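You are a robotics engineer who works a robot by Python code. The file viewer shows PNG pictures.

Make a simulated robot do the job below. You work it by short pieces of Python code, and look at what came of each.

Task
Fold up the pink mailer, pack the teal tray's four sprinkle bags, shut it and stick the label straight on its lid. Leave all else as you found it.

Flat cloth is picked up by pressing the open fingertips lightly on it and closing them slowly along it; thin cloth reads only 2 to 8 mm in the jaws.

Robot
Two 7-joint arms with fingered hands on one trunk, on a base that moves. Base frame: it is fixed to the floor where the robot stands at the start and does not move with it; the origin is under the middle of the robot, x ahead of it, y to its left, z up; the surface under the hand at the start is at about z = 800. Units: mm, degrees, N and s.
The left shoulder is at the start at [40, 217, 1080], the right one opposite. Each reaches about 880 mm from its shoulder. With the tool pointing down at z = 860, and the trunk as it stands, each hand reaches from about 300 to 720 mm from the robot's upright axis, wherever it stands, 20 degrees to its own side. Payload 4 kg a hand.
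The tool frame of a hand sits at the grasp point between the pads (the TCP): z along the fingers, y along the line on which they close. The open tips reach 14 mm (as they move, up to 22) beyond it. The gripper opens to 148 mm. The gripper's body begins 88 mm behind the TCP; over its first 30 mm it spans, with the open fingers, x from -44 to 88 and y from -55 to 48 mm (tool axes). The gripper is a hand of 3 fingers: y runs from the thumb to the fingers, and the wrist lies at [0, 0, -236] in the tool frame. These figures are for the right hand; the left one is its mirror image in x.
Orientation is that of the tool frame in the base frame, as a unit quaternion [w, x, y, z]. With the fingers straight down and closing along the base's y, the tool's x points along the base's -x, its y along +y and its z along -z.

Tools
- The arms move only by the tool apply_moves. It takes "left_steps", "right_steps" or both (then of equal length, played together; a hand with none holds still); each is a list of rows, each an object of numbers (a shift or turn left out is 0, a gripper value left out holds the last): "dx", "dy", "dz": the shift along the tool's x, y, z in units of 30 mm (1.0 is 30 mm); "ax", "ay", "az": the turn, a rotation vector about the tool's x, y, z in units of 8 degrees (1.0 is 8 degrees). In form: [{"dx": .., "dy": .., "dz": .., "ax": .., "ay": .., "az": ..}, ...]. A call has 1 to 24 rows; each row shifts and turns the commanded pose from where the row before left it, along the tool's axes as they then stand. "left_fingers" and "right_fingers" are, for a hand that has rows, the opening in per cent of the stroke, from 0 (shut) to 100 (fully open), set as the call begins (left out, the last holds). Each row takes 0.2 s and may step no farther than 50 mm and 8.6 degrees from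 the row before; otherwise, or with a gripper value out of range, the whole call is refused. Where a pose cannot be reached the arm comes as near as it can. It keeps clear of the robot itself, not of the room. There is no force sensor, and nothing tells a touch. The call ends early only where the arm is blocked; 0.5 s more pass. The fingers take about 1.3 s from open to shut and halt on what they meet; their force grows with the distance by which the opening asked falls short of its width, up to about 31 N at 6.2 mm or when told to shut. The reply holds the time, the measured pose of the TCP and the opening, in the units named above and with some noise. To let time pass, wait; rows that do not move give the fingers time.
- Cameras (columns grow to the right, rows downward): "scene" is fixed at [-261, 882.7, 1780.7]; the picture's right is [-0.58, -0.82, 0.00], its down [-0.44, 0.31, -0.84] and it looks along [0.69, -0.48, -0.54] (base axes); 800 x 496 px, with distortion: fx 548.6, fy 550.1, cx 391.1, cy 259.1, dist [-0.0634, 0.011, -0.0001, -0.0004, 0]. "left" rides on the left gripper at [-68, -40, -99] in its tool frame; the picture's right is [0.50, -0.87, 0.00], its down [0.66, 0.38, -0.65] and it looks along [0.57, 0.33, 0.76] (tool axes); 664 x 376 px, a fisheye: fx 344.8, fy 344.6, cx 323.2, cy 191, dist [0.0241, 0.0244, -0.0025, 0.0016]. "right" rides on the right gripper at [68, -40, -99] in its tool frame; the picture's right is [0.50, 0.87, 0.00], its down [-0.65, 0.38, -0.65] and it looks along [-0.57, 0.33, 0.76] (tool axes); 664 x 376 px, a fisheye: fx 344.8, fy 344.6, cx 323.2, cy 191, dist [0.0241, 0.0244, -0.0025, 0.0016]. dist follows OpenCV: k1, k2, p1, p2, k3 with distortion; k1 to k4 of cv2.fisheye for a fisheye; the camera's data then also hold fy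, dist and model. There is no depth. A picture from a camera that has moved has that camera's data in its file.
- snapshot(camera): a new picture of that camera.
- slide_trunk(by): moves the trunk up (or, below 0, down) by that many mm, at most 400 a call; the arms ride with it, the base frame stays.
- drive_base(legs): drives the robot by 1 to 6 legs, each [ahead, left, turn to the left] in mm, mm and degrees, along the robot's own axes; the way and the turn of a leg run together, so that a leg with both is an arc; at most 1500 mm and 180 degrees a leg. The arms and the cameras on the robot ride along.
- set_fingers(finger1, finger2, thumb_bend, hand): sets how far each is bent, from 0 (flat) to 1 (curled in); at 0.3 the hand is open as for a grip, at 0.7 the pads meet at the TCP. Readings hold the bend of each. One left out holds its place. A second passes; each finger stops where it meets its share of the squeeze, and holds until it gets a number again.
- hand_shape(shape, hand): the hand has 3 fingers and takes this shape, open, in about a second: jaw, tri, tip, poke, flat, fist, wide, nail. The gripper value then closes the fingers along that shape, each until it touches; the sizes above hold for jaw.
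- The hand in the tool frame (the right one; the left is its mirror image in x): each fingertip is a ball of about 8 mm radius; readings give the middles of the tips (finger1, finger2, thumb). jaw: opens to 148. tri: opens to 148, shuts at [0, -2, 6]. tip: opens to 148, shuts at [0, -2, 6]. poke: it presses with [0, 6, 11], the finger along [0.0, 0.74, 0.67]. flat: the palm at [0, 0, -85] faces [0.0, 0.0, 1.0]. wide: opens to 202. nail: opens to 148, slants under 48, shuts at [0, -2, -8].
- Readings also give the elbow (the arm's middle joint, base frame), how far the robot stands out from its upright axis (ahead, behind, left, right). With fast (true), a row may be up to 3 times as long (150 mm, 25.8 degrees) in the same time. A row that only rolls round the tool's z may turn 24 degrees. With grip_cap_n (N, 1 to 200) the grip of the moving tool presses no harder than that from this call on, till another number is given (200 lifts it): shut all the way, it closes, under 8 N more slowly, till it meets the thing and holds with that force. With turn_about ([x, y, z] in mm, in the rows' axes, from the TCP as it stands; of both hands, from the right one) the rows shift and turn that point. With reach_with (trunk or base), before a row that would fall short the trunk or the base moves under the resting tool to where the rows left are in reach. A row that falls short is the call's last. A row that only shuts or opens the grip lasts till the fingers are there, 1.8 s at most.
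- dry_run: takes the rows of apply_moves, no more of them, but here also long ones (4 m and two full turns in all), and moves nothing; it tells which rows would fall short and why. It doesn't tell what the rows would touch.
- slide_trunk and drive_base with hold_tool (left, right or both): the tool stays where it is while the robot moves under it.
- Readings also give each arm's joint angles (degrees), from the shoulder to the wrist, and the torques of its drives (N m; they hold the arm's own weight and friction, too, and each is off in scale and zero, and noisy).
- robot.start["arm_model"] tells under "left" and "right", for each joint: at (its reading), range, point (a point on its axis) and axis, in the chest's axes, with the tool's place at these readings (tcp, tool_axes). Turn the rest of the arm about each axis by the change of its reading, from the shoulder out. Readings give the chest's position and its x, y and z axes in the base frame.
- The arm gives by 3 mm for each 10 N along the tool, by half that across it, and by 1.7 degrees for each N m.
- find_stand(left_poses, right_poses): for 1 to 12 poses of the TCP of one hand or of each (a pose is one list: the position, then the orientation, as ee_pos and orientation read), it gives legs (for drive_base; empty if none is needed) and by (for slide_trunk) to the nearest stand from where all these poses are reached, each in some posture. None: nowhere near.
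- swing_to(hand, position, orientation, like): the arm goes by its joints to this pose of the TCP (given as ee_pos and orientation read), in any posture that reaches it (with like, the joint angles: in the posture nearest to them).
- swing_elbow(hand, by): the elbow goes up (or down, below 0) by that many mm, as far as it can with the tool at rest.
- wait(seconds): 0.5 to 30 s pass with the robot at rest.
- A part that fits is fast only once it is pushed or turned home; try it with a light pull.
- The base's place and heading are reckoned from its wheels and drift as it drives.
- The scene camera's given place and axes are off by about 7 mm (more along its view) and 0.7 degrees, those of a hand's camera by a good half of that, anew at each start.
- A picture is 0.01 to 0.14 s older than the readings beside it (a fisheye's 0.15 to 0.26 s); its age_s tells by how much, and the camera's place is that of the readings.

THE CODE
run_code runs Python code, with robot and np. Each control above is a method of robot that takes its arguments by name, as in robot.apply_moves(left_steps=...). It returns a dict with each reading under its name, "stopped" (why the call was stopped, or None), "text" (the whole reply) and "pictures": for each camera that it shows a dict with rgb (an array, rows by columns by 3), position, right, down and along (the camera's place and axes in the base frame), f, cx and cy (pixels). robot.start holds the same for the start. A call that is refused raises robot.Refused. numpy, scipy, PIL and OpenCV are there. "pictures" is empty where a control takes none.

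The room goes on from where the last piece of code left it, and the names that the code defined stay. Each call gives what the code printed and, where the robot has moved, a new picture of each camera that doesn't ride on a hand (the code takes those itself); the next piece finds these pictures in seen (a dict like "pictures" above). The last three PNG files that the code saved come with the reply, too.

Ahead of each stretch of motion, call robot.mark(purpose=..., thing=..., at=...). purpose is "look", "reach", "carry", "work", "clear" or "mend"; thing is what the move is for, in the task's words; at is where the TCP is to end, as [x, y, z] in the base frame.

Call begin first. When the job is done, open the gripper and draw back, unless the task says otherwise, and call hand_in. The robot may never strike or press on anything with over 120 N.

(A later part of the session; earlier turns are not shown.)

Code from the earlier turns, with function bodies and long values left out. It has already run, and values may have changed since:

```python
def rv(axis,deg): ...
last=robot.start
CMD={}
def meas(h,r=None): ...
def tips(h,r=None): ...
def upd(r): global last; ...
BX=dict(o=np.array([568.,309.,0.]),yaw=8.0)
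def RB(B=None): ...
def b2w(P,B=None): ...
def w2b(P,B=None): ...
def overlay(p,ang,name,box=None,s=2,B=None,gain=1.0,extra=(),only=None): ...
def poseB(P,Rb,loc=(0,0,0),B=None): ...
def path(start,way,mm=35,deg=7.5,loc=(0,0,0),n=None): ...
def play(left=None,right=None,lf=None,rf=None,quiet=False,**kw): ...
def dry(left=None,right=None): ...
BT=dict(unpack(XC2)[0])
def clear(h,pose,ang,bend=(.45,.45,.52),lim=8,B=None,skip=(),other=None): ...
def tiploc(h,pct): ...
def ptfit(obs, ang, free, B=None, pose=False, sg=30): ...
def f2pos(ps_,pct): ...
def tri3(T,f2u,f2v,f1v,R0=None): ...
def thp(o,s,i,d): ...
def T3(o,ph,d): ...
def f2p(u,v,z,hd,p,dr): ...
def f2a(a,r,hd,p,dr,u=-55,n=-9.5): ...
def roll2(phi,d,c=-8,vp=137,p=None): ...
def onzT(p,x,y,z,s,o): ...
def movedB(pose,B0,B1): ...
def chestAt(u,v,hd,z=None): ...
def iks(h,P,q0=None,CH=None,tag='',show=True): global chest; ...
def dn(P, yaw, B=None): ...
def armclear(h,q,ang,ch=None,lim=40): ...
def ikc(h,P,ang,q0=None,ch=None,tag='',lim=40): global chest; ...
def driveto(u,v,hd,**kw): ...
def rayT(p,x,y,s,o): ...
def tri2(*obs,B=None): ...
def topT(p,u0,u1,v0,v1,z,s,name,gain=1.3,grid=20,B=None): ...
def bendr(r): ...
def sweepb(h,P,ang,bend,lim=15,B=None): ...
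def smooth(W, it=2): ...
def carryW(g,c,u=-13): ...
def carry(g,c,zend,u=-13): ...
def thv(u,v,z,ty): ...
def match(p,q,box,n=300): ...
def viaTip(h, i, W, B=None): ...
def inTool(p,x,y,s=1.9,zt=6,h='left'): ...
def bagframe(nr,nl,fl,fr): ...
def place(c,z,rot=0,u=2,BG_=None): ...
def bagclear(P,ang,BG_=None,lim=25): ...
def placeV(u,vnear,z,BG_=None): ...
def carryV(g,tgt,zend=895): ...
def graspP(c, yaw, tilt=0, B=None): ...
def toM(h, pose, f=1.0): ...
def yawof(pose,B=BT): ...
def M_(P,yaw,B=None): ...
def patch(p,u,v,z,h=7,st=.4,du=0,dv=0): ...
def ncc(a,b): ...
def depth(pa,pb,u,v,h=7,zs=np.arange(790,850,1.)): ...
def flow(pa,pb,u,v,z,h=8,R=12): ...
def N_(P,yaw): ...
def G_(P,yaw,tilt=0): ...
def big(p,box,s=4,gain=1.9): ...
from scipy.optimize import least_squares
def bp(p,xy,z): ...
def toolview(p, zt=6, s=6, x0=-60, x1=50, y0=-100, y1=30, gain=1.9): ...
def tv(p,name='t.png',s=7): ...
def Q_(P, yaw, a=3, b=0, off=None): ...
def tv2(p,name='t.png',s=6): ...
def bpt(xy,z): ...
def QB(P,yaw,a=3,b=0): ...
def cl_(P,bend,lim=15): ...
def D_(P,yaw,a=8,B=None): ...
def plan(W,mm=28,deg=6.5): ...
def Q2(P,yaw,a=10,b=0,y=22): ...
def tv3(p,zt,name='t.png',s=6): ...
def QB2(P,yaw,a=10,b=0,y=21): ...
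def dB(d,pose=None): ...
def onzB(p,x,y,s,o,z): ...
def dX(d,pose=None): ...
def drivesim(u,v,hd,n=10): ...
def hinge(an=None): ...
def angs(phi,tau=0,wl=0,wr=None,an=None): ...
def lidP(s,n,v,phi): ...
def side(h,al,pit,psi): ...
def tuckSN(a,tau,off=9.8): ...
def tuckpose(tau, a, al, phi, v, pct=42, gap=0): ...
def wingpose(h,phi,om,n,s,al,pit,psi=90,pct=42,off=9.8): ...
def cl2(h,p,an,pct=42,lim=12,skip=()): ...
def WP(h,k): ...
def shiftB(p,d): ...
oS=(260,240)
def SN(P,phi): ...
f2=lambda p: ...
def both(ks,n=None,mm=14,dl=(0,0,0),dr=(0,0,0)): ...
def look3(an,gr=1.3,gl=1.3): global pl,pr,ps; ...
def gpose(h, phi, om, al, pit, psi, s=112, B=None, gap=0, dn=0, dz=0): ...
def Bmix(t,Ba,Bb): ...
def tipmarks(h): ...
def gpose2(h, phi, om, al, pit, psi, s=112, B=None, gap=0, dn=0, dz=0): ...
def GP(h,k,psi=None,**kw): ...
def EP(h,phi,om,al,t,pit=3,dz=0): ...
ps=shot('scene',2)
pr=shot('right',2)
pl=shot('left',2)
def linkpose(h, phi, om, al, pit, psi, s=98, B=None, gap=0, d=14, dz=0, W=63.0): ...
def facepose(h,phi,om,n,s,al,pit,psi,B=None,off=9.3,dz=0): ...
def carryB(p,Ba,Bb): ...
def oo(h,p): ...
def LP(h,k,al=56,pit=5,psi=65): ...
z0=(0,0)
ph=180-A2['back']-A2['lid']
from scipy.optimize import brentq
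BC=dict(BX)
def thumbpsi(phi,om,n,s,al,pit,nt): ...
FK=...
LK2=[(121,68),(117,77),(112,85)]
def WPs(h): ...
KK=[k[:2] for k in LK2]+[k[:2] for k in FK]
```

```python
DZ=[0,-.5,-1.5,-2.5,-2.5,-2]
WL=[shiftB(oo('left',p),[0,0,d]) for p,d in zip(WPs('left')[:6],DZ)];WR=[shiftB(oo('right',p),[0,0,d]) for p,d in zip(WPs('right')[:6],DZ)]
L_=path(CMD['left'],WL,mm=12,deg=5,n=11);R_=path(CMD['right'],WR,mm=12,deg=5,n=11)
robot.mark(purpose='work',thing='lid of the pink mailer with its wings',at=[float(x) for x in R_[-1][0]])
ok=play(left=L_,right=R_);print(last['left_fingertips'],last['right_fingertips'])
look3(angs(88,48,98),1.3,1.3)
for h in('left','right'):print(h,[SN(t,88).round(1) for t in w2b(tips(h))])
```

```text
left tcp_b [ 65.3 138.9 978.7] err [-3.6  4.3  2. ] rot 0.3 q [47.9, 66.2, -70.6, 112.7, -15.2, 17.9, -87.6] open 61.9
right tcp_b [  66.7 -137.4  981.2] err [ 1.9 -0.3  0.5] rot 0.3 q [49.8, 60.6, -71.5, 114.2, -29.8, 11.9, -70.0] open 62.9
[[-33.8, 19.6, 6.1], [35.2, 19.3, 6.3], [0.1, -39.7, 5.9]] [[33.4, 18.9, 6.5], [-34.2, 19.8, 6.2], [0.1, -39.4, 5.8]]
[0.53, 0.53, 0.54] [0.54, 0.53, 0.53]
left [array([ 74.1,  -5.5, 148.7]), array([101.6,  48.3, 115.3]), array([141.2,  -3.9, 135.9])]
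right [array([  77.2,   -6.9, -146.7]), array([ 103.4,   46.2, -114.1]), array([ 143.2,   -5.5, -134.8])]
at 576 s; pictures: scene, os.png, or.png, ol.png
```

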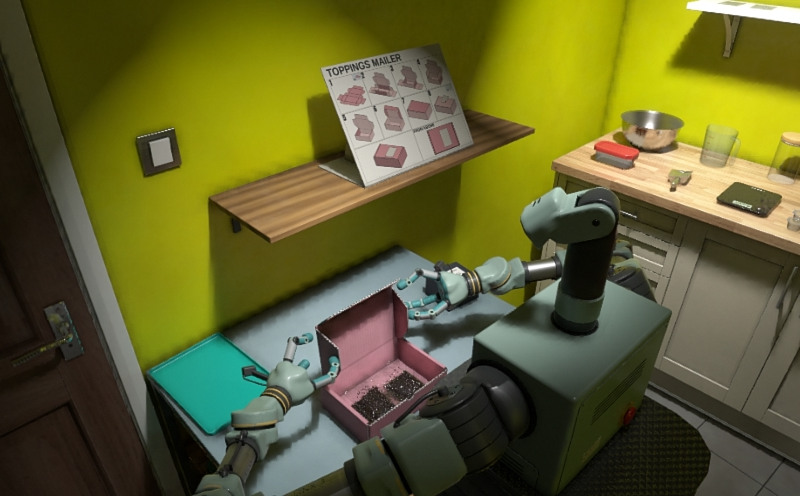

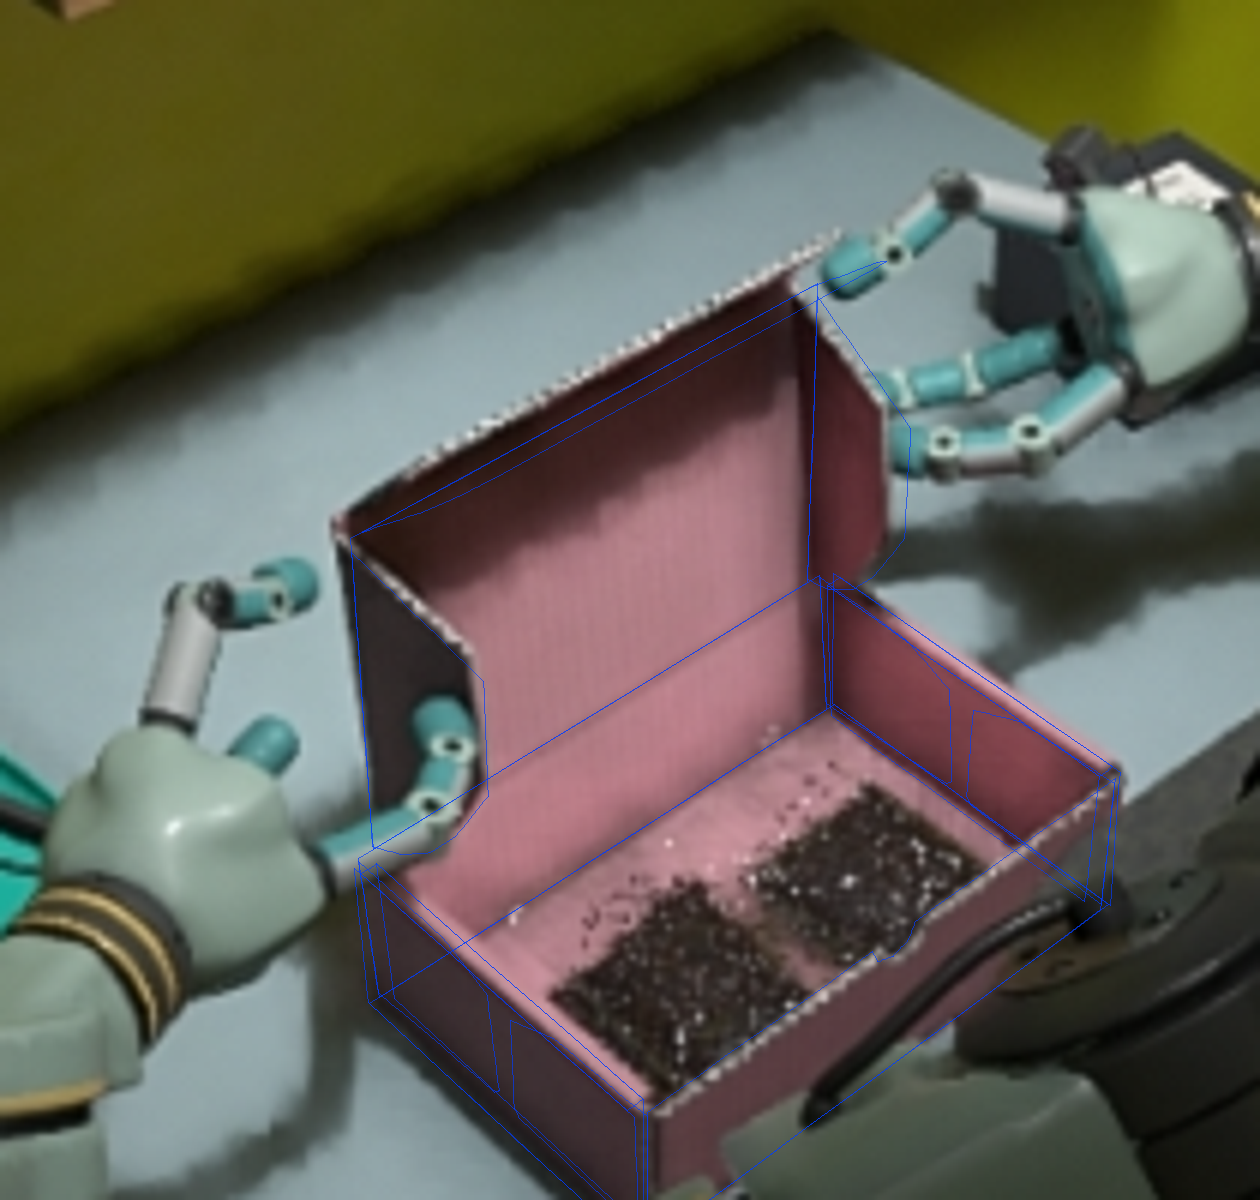

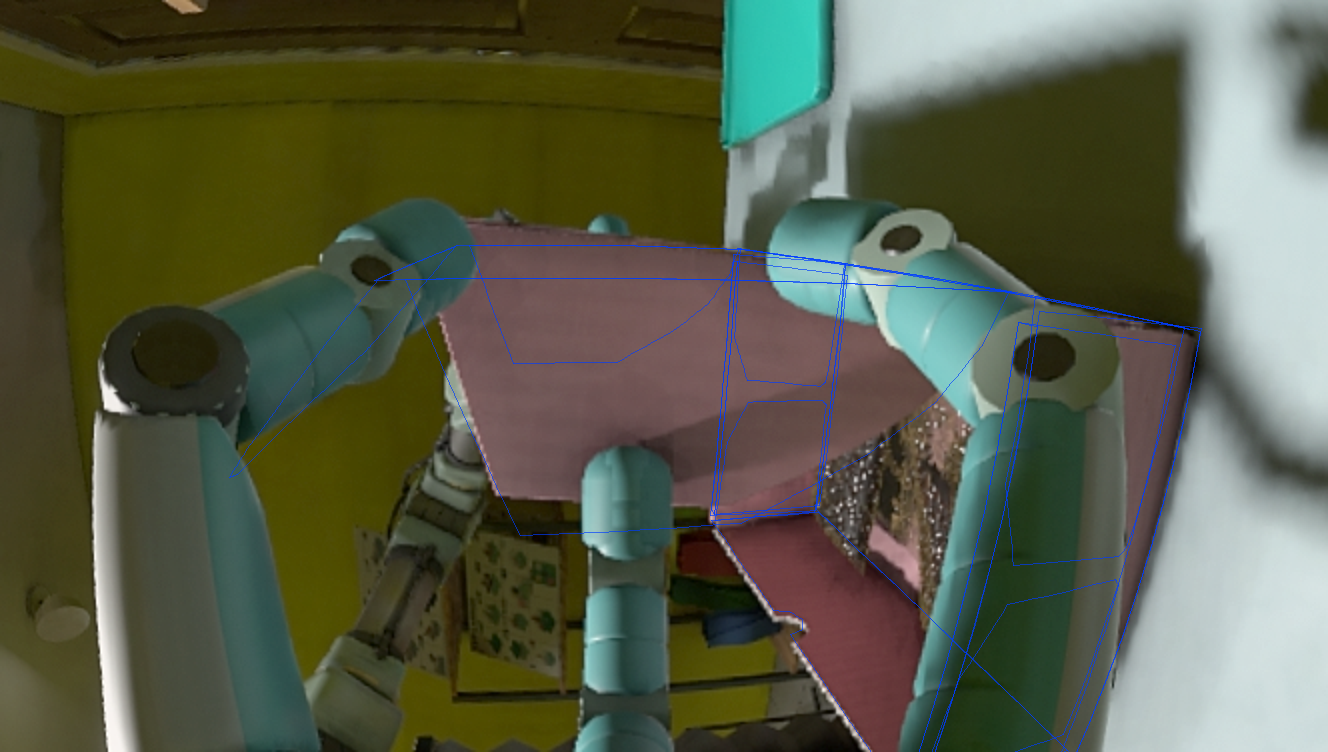

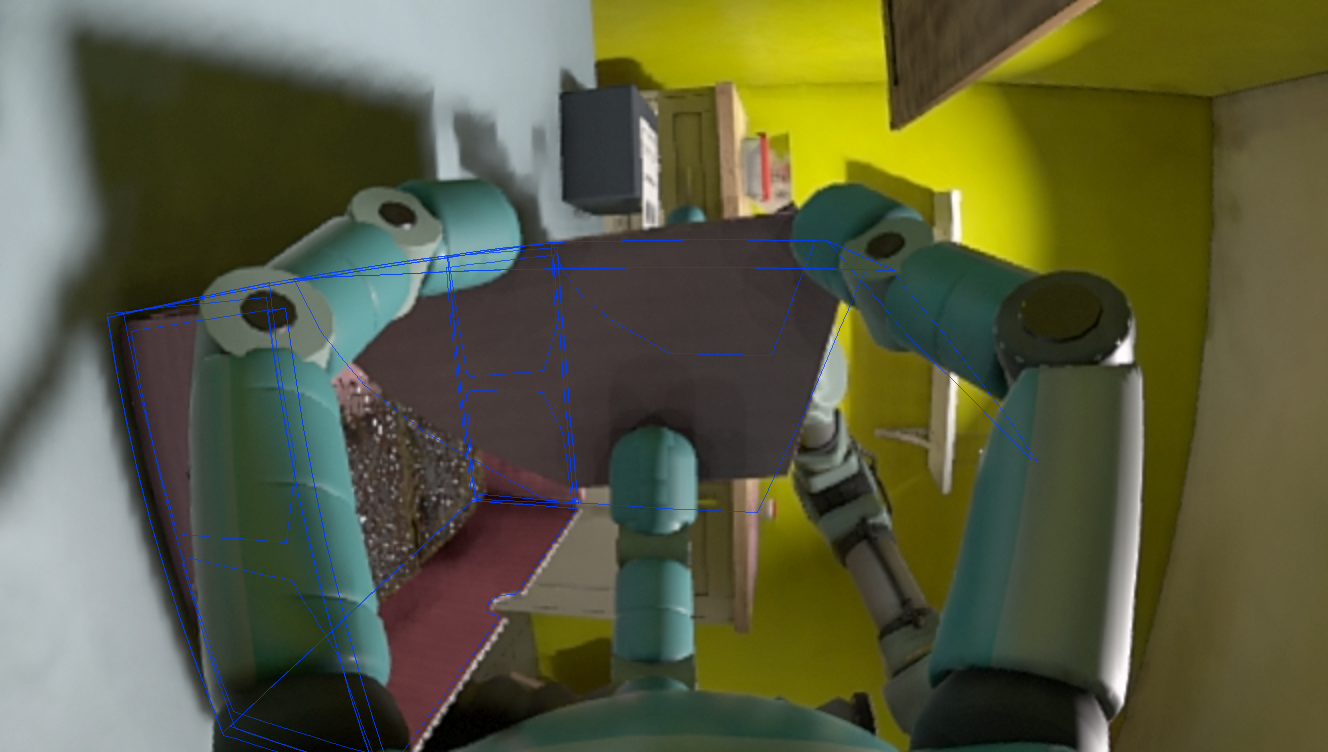

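```python
obs=[(pl,'wL',(279,176),(790,475),2,z0),(pl,'front',(-153.5,-120),(579,505),2,z0),(pl,'front',(-143,0),(491,603),2,z0),(pl,'floor',(80,124.5),(115,316),2,z0),
(pr,'wR',(279,-176),(497,495),2,z0),(pr,'front',(-153.5,120),(713,523),2,z0),(pr,'front',(-143,0),(806,627),2,z0),(pr,'floor',(80,-124.5),(1198,331),2,z0),
(ps,'lid',(308.5,113),(333,520),6,oS),(ps,'wL',(279,176),(468,651),6,oS),(ps,'wR',(279,-176),(884,408),6,oS),(ps,'wR',(223,-176),(887,537),6,oS),(ps,'front',(-153.5,-120),(1114,774),6,oS),(ps,'front',(-153.5,120),(652,1110),6,oS)]
B2,A2=ptfit(obs,angs(93,48,98),['lid','wL','wR'],pose=True,B=BC)
ph=180-A2['back']-A2['lid'];print(ph,w2b(B2['o'],BT),B2['yaw']-BT['yaw'])
for h,k in(('left','wL'),('right','wR')):
    print(h,[SN(t,ph).round(1) for t in w2b(tips(h),B2)])
overlay(pr,A2,'or.png',(150,60,610,330),3,gain=1.3,B=B2,extra=tips('right'))
overlay(pl,A2,'ol.png',(40,60,500,330),3,gain=1.6,B=B2,extra=tips('left'))
```

```text
[-0.8 -1.7  0.2] {'lid': 0.2, 'wL': 96.8, 'wR': 98.9} [[-4.9, -0.4], [-0.5, 1.4], [-0.5, -0.5], [-1.8, 2.0], [-0.2, -1.3], [-0.2, 0.2], [-1.2, -1.9], [3.0, 1.2], [-0.3, -0.1], [-0.6, 0.5], [1.1, -1.0], [1.2, -3.0], [0.9, 0.5], [0.3, 0.2]]
93.32590442050949 [-59.   53.7   0. ] -0.7486896687710205
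left [array([ 74.4,   0.1, 150.1]), array([ 96.7,  56.3, 116.9]), array([141. ,   8. , 137.3])]
right [array([  77.5,    0. , -145.3]), array([  98.7,   55.2, -112.5]), array([ 143.1,    7.6, -133.4])]
at 576 s; pictures: or.png, ol.png
```

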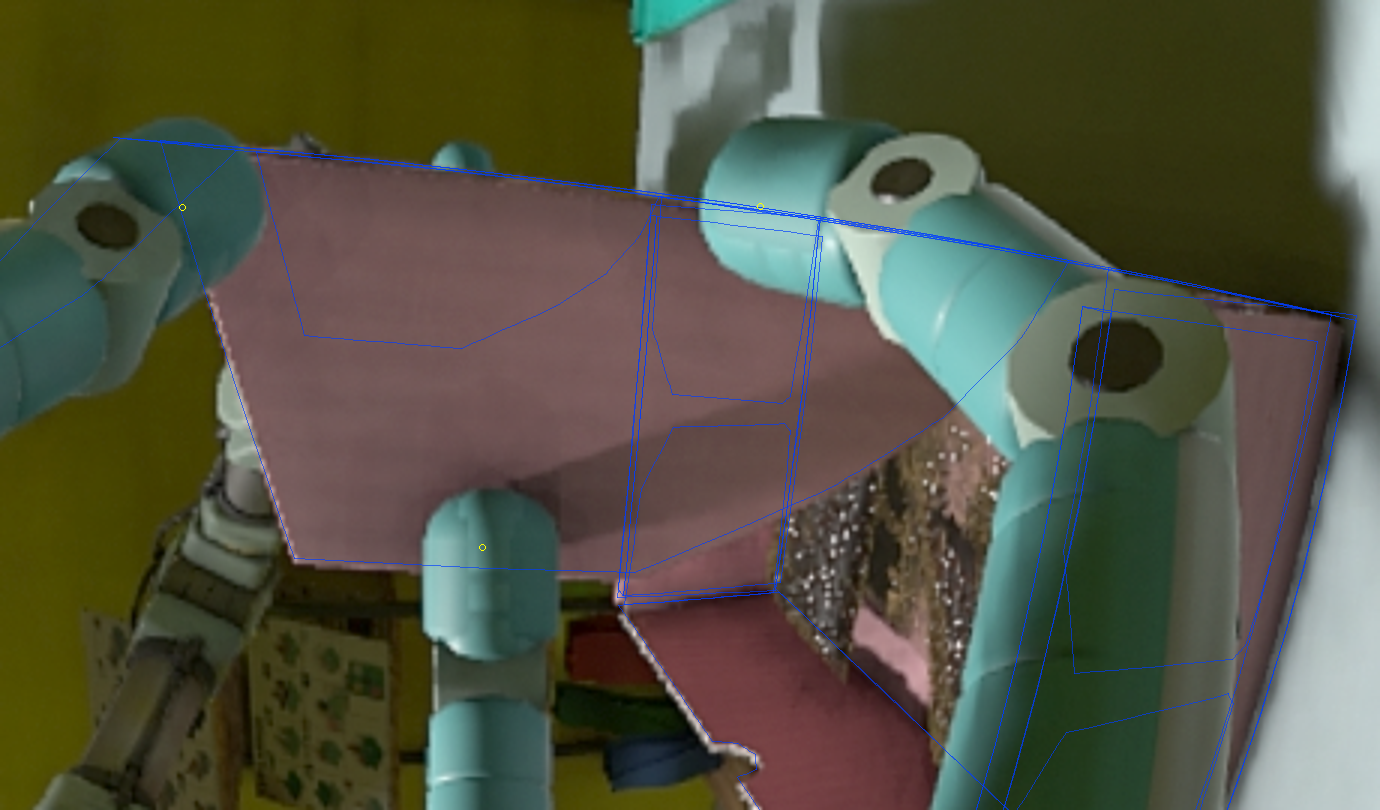

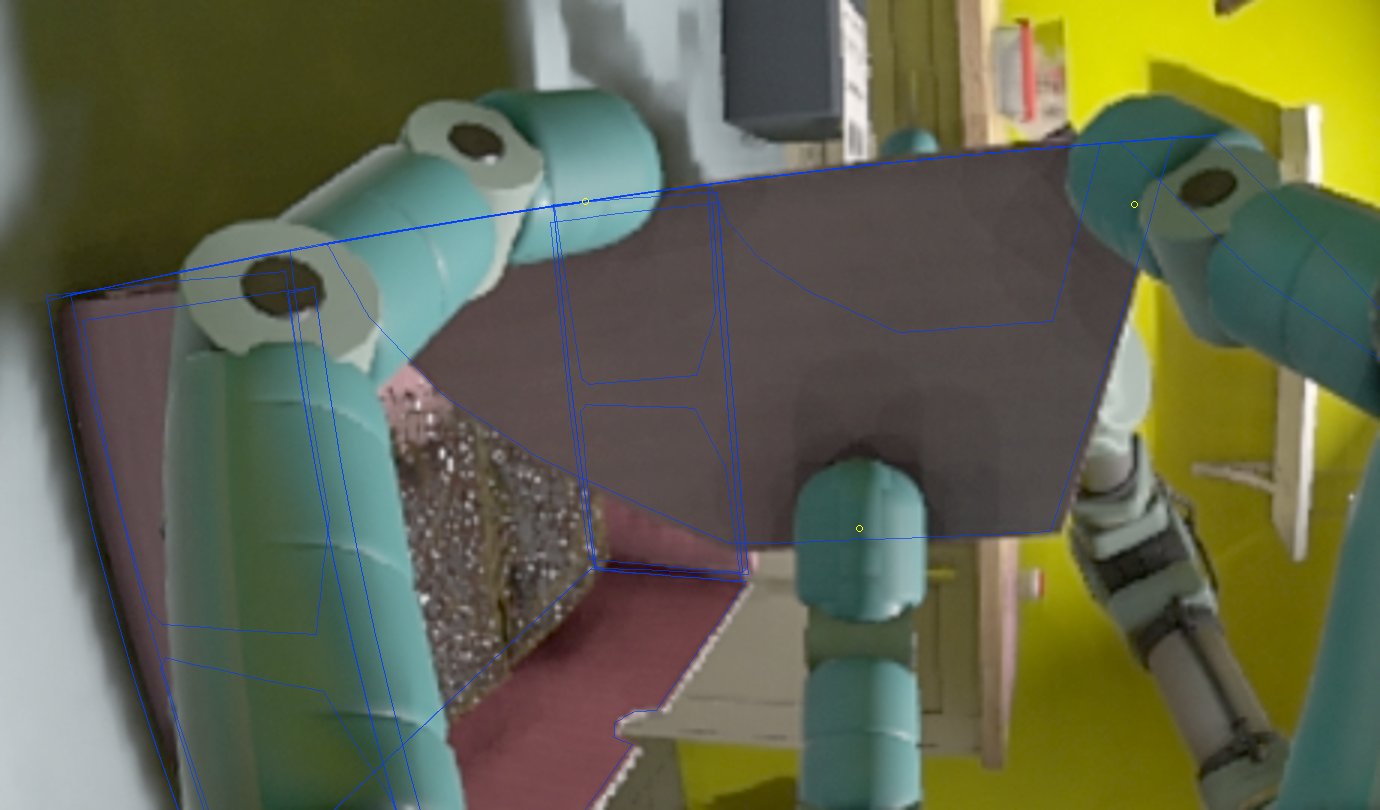

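```python
BX.update(B2);BC=dict(BX)
RT=52.;TB=bendr(RT);print(TB);HB=(.53,.53,TB)
def T3(h):
    T=tiploc(h,42);T[2]=[0,-RT,7];return T
def fpose(h,phi,n,s,v,al,pit,psi):
    sg=1 if h=='left' else -1
    return poseB(lidP(s,n,sg*v,phi),side(h,al,pit,psi),T3(h)[1])
def solve(phi,n,s,v,al,nt,vt,x0=(18,55)):
    def e(x):
        p=fpose('right',phi,n,s,v,al,*x);t=SN(w2b(p[0]+p[1]@T3('right')[2]),phi);return [t[1]-nt,-t[2]-vt]
    return least_squares(e,x0).x
TK=[(94.5,55.5,98,114.7,21,8,58),(96,55,98,114.7,12,11,50)]
TK.append((96,54.5,98,114.7,3)+tuple(solve(96,54.5,98,114.7,3,-15,112)))
TK.append((95,54,98,114.7,-1)+tuple(solve(95,54,98,114.7,-1,-12.5,103)))
TK.append((93,53.5,98,114.7,-1)+tuple(solve(93,53.5,98,114.7,-1,-9.3,102)))
for k in TK:
    p=fpose('right',*k);print(np.round(k,1),[SN(w2b(p[0]+p[1]@t),k[0]).round() for t in T3('right')],clear('right',p,angs(k[0],48,98),HB,lim=7))
def rigid(p,ph0,ph1,ds=0):
    H=b2w(hinge());ax=RB()@np.array([0,1.,0]);Rr=rv(ax,ph1-ph0);f=np.radians(ph1)
    return H+Rr@(p[0]-H)+RB()@np.array([-np.cos(f),0,np.sin(f)])*ds,Rr@p[1]
for h in('left','right'):
    p0=fpose(h,*TK[-1]);P=[fpose(h,*k) for k in TK]
    for f_ in(80,65,50,40,35):
        p=rigid(p0,93,f_,-3);P.append(p)
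        if h=='right':print(f_,w2b(p[0]).round(),(RB().T@p[1][:,2]).round(2),[SN(w2b(p[0]+p[1]@t),f_).round() for t in T3('right')],clear('right',p,angs(f_,48,97),HB,lim=7))
    ikc(h,path(CMD[h],P),angs(60,48,96))
```

```text
0.4621621621621621
[ 94.5  55.5  98.  114.7  21.    8.   58. ] [array([  67.,    1., -140.]), array([  98.,   55., -115.]), array([ 145.,   -6., -132.])] {'f22~wR': 4, 'f2T~wR': 0}
[ 96.   55.   98.  114.7  12.   11.   50. ] [array([  61.,    2., -134.]), array([  98.,   55., -115.]), array([ 138.,  -13., -123.])] {'f22~wR': 5, 'f2T~wR': 0}
[ 96.   54.5  98.  114.7   3.   10.3  48.4] [array([  59.,    0., -125.]), array([  98.,   55., -115.]), array([ 136.,  -15., -112.])] {'f1T~lid': 3, 'th2~lid': 6, 'thT~lid': 6, 'f1T~wR': 3, 'f22~wR': 5, 'f2T~wR': 0, 'th2~wR': 6, 'thT~wR': 6}
[ 95.   54.   98.  114.7  -1.   15.   53.1] [array([  64.,   -3., -124.]), array([  98.,   54., -115.]), array([ 139.,  -12., -103.])] {'f1T~lid': 3, 'th2~lid': 3, 'thT~lid': 3, 'f1T~wR': 3, 'f22~wR': 5, 'f2T~wR': 0, 'th2~wR': 3, 'thT~wR': 6}
[ 93.   53.5  98.  114.7  -1.   13.7  59.6] [array([  68.,   -7., -122.]), array([  98.,   53., -115.]), array([ 144.,   -9., -102.])] {'f1T~lid': 2, 'th2~lid': -1, 'thT~lid': 0, 'th2~tuck': 2, 'thT~tuck': 6, 'f1T~wR': 2, 'f22~wR': 5, 'f2T~wR': 0, 'th2~wR': 0, 'thT~wR': 5}
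 left 14 worst 0.0 marg 37 q4 85..107 [  20.   55.  -39.  105.  -56.   50. -129.] elb [-288.  489.  988.] {}
80 [  53. -120.  967.] [ 0.   1.  -0.2] [array([  65.,   -7., -122.]), array([  95.,   53., -115.]), array([ 141.,   -9., -102.])] {'f1T~lid': 2, 'th2~lid': -1, 'thT~lid': 0, 'th2~tuck': 4, 'f1T~wR': 2, 'f22~wR': 4, 'f2T~wR': -1, 'th2~wR': 0, 'thT~wR': 5}
65 [  30. -120.  956.] [ 0.1  1.  -0.2] [array([  65.,   -7., -122.]), array([  95.,   54., -115.]), array([ 141.,   -9., -102.])] {'f1T~lid': 2, 'th2~lid': -1, 'thT~lid': 0, 'th2~tuck': 4, 'f1T~wR': 2, 'f22~wR': 4, 'f2T~wR': -1, 'th2~wR': 0, 'thT~wR': 5}
50 [  10. -120.  939.] [ 0.1  1.  -0.2] [array([  65.,   -7., -122.]), array([  95.,   54., -115.]), array([ 141.,   -9., -102.])] {'f1T~lid': 2, 'th2~lid': -1, 'thT~lid': 0, 'th2~tuck': 4, 'f1T~wR': 2, 'f22~wR': 4, 'f2T~wR': -1, 'th2~wR': 0, 'thT~wR': 5}
40 [  -0. -120.  925.] [ 0.2  1.  -0.2] [array([  65.,   -7., -122.]), array([  95.,   54., -115.]), array([ 141.,   -9., -102.])] {'f1T~lid': 2, 'th2~lid': -1, 'thT~lid': 0, 'th2~tuck': 4, 'f1T~wR': 2, 'f22~wR': 4, 'f2T~wR': -1, 'th2~wR': 0, 'thT~wR': 5, 'f22~oR': 5, 'f22~sR': 5, 'f22~iR': 7}
35 [  -4. -120.  918.] [ 0.2  1.  -0.1] [array([  65.,   -7., -122.]), array([  95.,   54., -115.]), array([ 141.,   -9., -102.])] {'f1T~lid': 2, 'th2~lid': -1, 'thT~lid': 0, 'th2~tuck': 4, 'f22~efR': 1, 'f1T~wR': 2, 'f22~wR': 4, 'f2T~wR': -1, 'th2~wR': 0, 'thT~wR': 5, 'f22~oR': -5, 'f2T~oR': 5, 'f22~sR': -5, 'f2T~sR': 1, 'f22~iR': -2, 'f2T~iR': 1}
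 right 14 worst 0.0 marg 36 q4 85..108 [  25.   51.  -45.  106.  -59.   47. -124.] elb [-280. -505.  978.] {}
at 576 s; pictures: none, as the robot has not moved
```

```python
TK=[(94.5,55.5,98,114.7,21,9,58),(96,55,98,114.7,12,12,50)]
TK.append((96,54.5,98,114.7,4)+tuple(solve(96,54.5,98,114.7,4,-15,110)))
TK.append((95,54,98,114.7,-1)+tuple(solve(95,54,98,114.7,-1,-13,101)))
TK.append((93,53,98,114.7,-2)+tuple(solve(93,53,98,114.7,-2,-9.3,100)))
print(np.round(TK[-1],1))
OFF={'left':np.array([3.4,-4,-2.5]),'right':np.array([-1.8,.5,-.3])}
robot.mark(purpose='reach',thing='back of the mailer lid',at=[float(x) for x in fpose('right',*TK[-1])[0]])
upd(robot.set_fingers(thumb_bend=TB,hand='right'));upd(robot.set_fingers(thumb_bend=TB,hand='left'))
print(last['left_fingertips'],last['right_fingertips'])
P0={h:fpose(h,*TK[-1]) for h in('left','right')}
WW={h:[oo(h,fpose(h,*k)) for k in TK] for h in P0}
L_=path(CMD['left'],WW['left'],deg=6,n=9,loc=T3('left')[1]);R_=path(CMD['right'],WW['right'],deg=6,n=9,loc=T3('right')[1])
ok=play(left=L_,right=R_)
look3(angs(93,48,98),1.3,1.4)
for h in('left','right'):print(h,[SN(t,93).round(1) for t in w2b(tips(h))])
```

```text
[ 93.   53.   98.  114.7  -2.   14.8  59.9]
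[[-33.8, 19.6, 6.1], [33.4, 19.0, 6.8], [0.8, -52.3, 6.7]] [[33.4, 18.9, 6.5], [-35.4, 21.0, 5.4], [-0.4, -52.4, 6.4]]
left tcp_b [ 77.2 118.9 974.8] err [-2.1  3.8  2. ] rot 0.2 q [72.6, 53.3, -90.6, 86.0, -34.7, 64.3, -86.1] open 64.5
right tcp_b [  75.9 -119.4  975.8] err [ 1.8 -0.7  0.8] rot 0.2 q [68.1, 48.5, -82.4, 86.3, -42.3, 63.0, -78.4] open 65.6
[0.53, 0.52, 0.46] [0.54, 0.5, 0.46]
left [array([ 67.9,  -8.7, 121. ]), array([ 97.1,  54.3, 113.8]), array([144.8, -10. ,  99.8])]
right [array([  69.4,   -7.2, -120.9]), array([  98.1,   58.4, -114.9]), array([146.5, -10.3, -99.8])]
at 581 s; pictures: scene, os.png, or.png, ol.png
```

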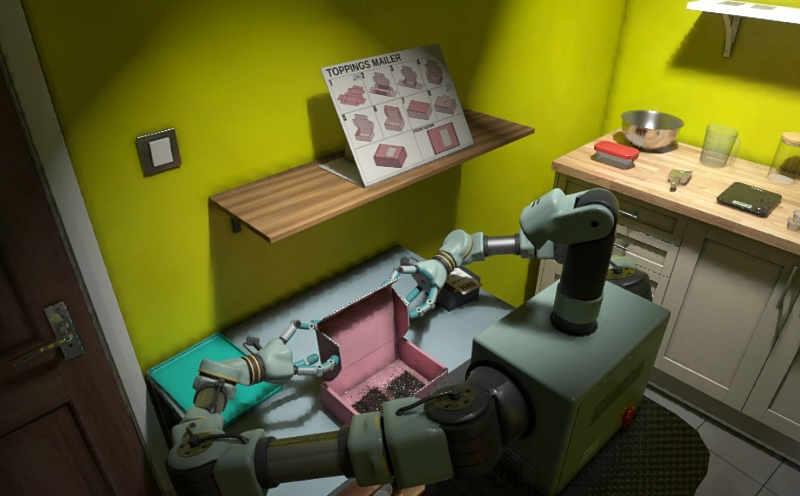

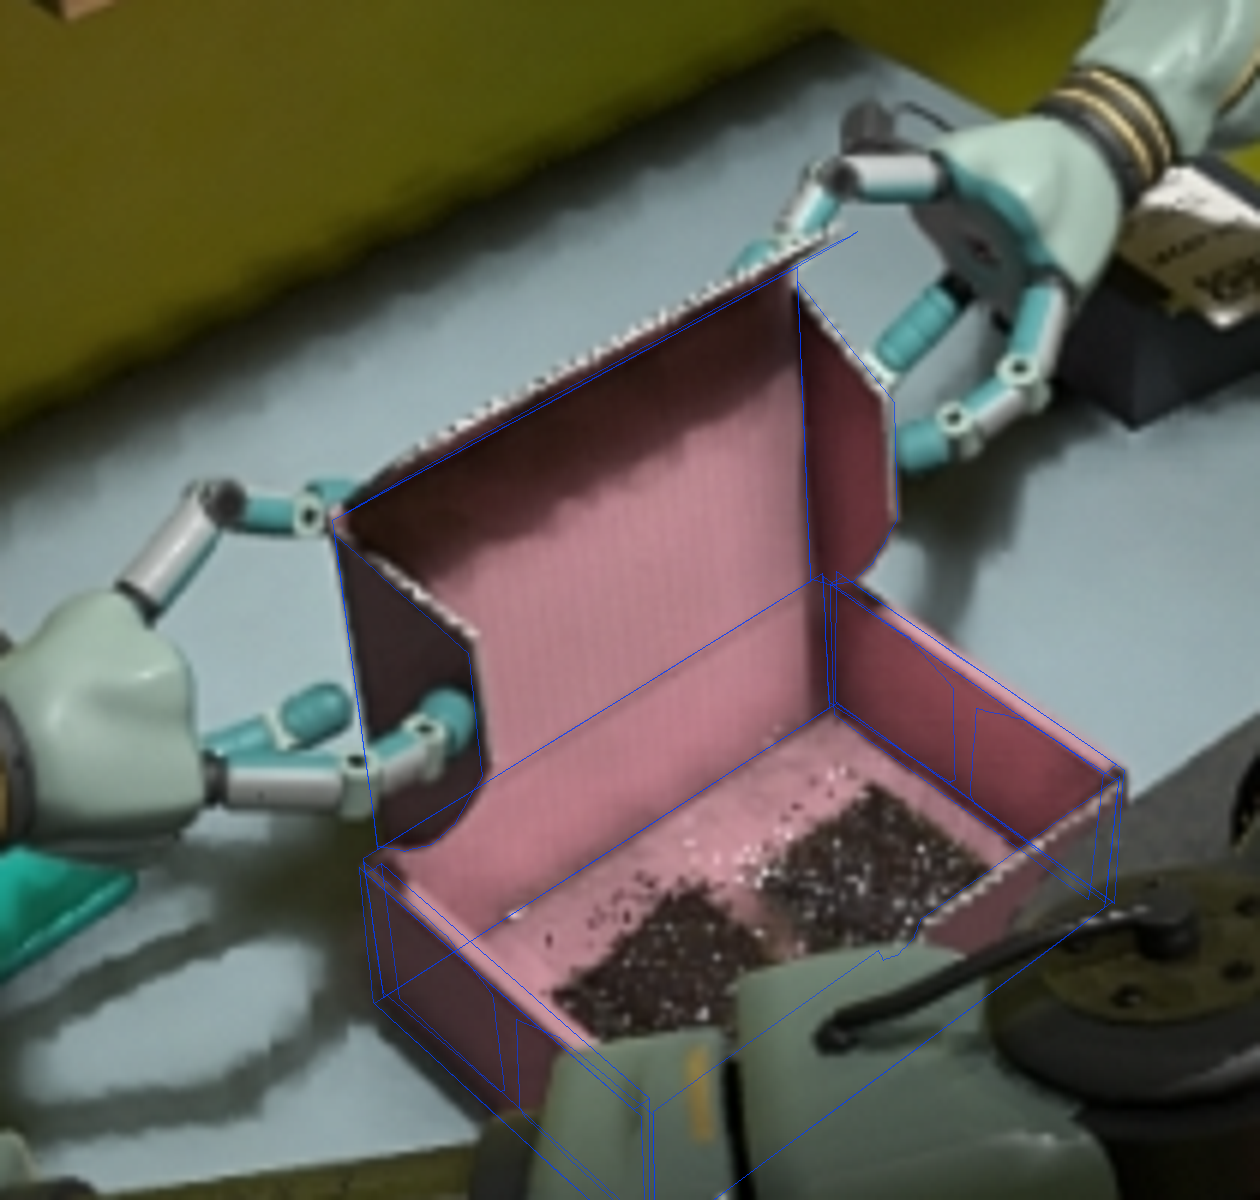

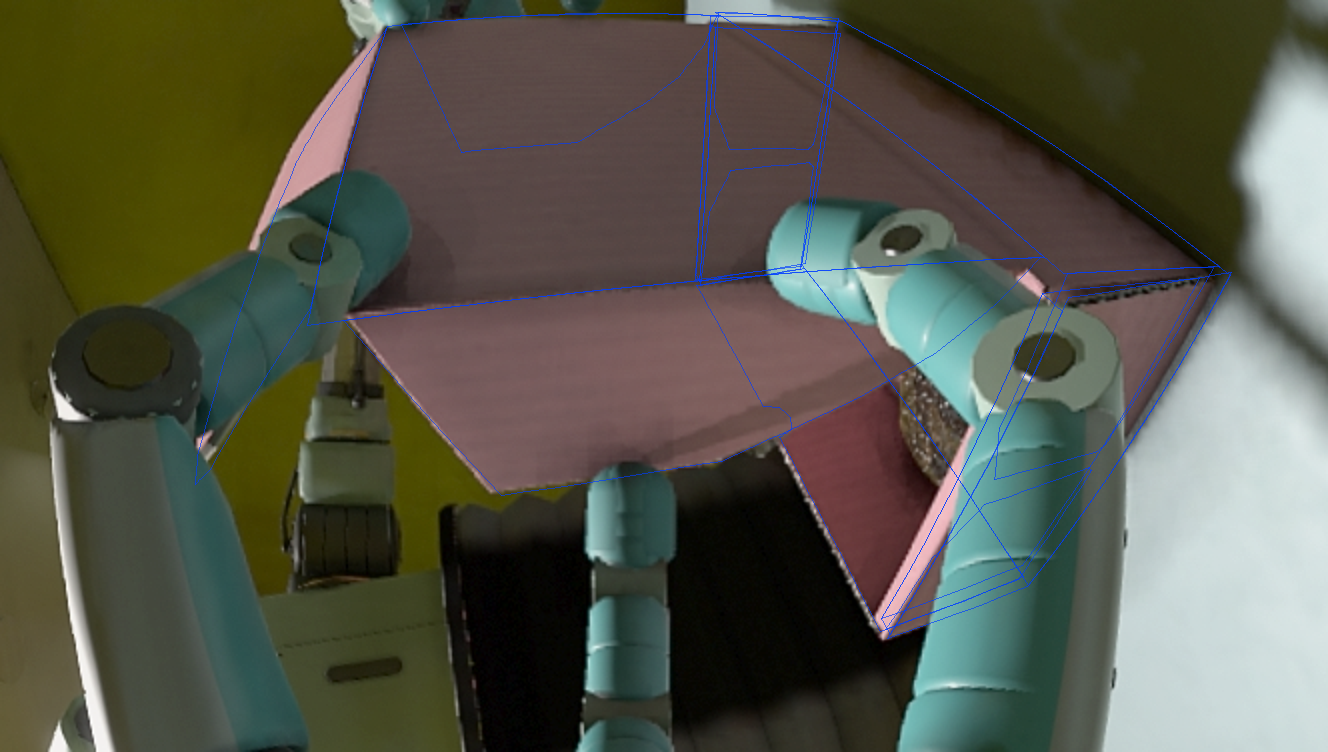

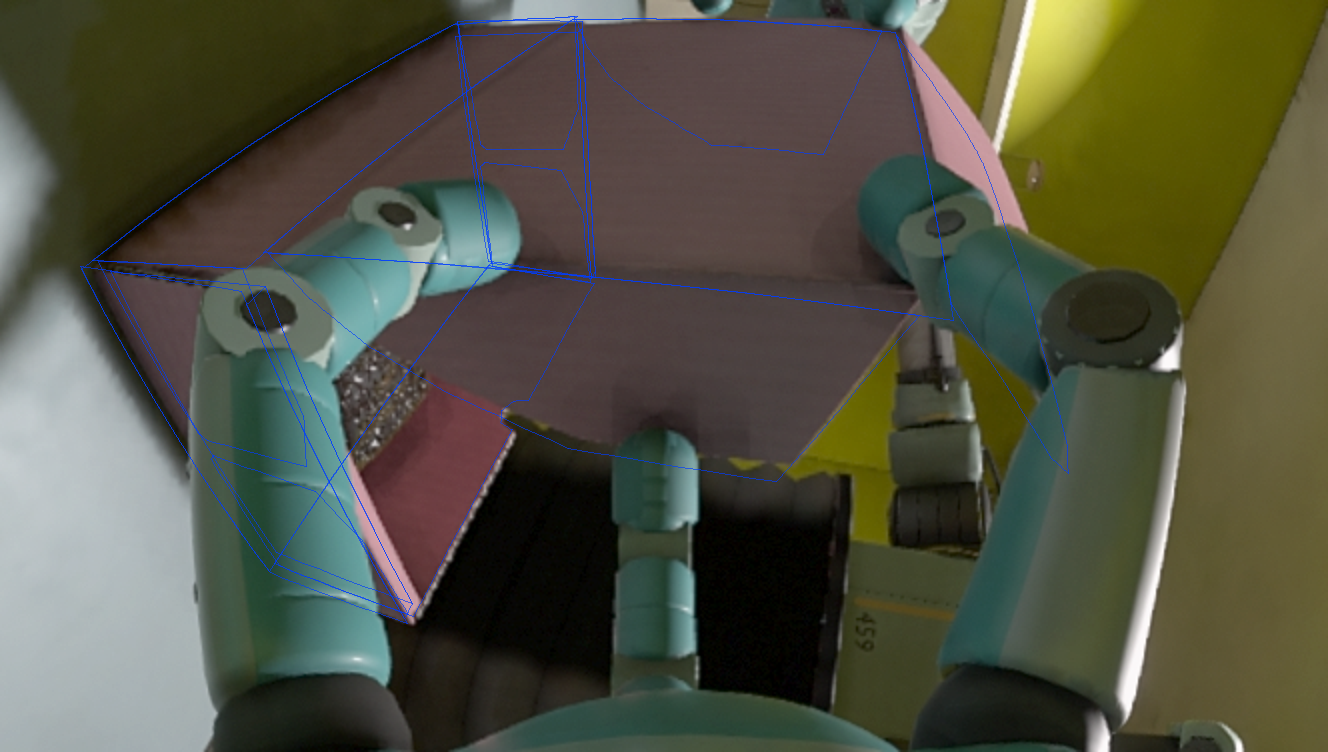

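```python
def closep(h,phi,delta,ds=0,dv=0):
    p=P0[h];t=p[0]+p[1]@T3(h)[2];ax=RB()@np.array([0,1.,0]);Rr=rv(ax,-delta)
    q=rigid((t+Rr@(p[0]-t),Rr@p[1]),93,phi,ds)
    return oo(h,shiftB(q,[0,dv*(1 if h=='left' else -1),0]))
CK=[(91,.3,-1.5,0),(88,.6,-2.5,.3),(84.5,.85,-3.5,.6),(81,1,-4,1),(77.5,1,-4.5,1),(74,1,-5,1),(70.5,1,-5,1)]
DE={'left':9,'right':11}
for h in('left','right'):
    for k in CK[::3]:
        p=closep(h,k[0],k[1]*DE[h],k[2],k[3]);p=(p[0]-RB()@OFF[h],p[1]);print(h,k,[SN(w2b(p[0]+p[1]@t),k[0]).round() for t in T3(h)],clear(h,p,angs(k[0],48,98),HB,lim=3))
L_=[closep('left',k[0],k[1]*DE['left'],k[2],k[3]) for k in CK];R_=[closep('right',k[0],k[1]*DE['right'],k[2],k[3]) for k in CK]
robot.mark(purpose='work',thing='lid of the pink mailer with its wings',at=[float(x) for x in R_[-1][0]])
ok=play(left=L_,right=R_)
look3(angs(70.5,48,98),1.3,1.4)
for h in('left','right'):print(h,[SN(t,70.5).round(1) for t in w2b(tips(h))])
```

```text
left (91, 0.3, -1.5, 0) [array([ 67., -11., 121.]), array([ 94.,  51., 115.]), array([143.,  -9., 100.])] {'th2~lid': -1, 'thT~lid': 0, 'th2~tuck': 3, 'f2T~wL': 0, 'th2~wL': 0}
left (81, 1, -4, 1) [array([ 65., -19., 122.]), array([ 85.,  45., 116.]), array([141.,  -9., 101.])] {'th2~lid': -1, 'thT~lid': 0, 'f2T~wL': 0, 'th2~wL': -1}
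left (70.5, 1, -5, 1) [array([ 64., -19., 122.]), array([ 84.,  45., 116.]), array([140.,  -9., 101.])] {'th2~lid': -1, 'thT~lid': 0, 'f2T~wL': 0, 'th2~wL': -1}
right (91, 0.3, -1.5, 0) [array([  67.,  -12., -121.]), array([  93.,   50., -115.]), array([ 143.,   -9., -100.])] {'th2~lid': -1, 'thT~lid': 0, 'th2~tuck': 2, 'f2T~wR': 0, 'th2~wR': 0}
right (81, 1, -4, 1) [array([  65.,  -22., -122.]), array([  83.,   43., -116.]), array([ 141.,   -9., -101.])] {'th2~lid': -1, 'thT~lid': 0, 'f2T~wR': 0, 'th2~wR': -1}
right (70.5, 1, -5, 1) [array([  64.,  -22., -122.]), array([  82.,   43., -116.]), array([ 140.,   -9., -101.])] {'th2~lid': -1, 'thT~lid': 0, 'f2T~wR': 0, 'th2~wR': -1}
left tcp_b [ 47.1 118.8 958.7] err [-3.1  2.7  2.2] rot 0.3 q [61.7, 59.9, -82.2, 99.3, -34.1, 48.0, -111.2] open 65.2
right tcp_b [  51.1 -121.4  959.2] err [ 4.4 -1.7  0.5] rot 0.3 q [56.7, 54.4, -73.8, 99.4, -44.2, 46.7, -103.1] open 64.2
[0.53, 0.52, 0.45] [0.54, 0.5, 0.46]
left [array([ 63.5, -19.5, 120.7]), array([ 82.9,  47.1, 113.4]), array([140.8, -10.3, 101.8])]
right [array([  64.2,  -24.2, -123. ]), array([  79.2,   46.9, -115.4]), array([ 140.1,  -12. , -103. ])]
at 583 s; pictures: scene, os.png, or.png, ol.png
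```

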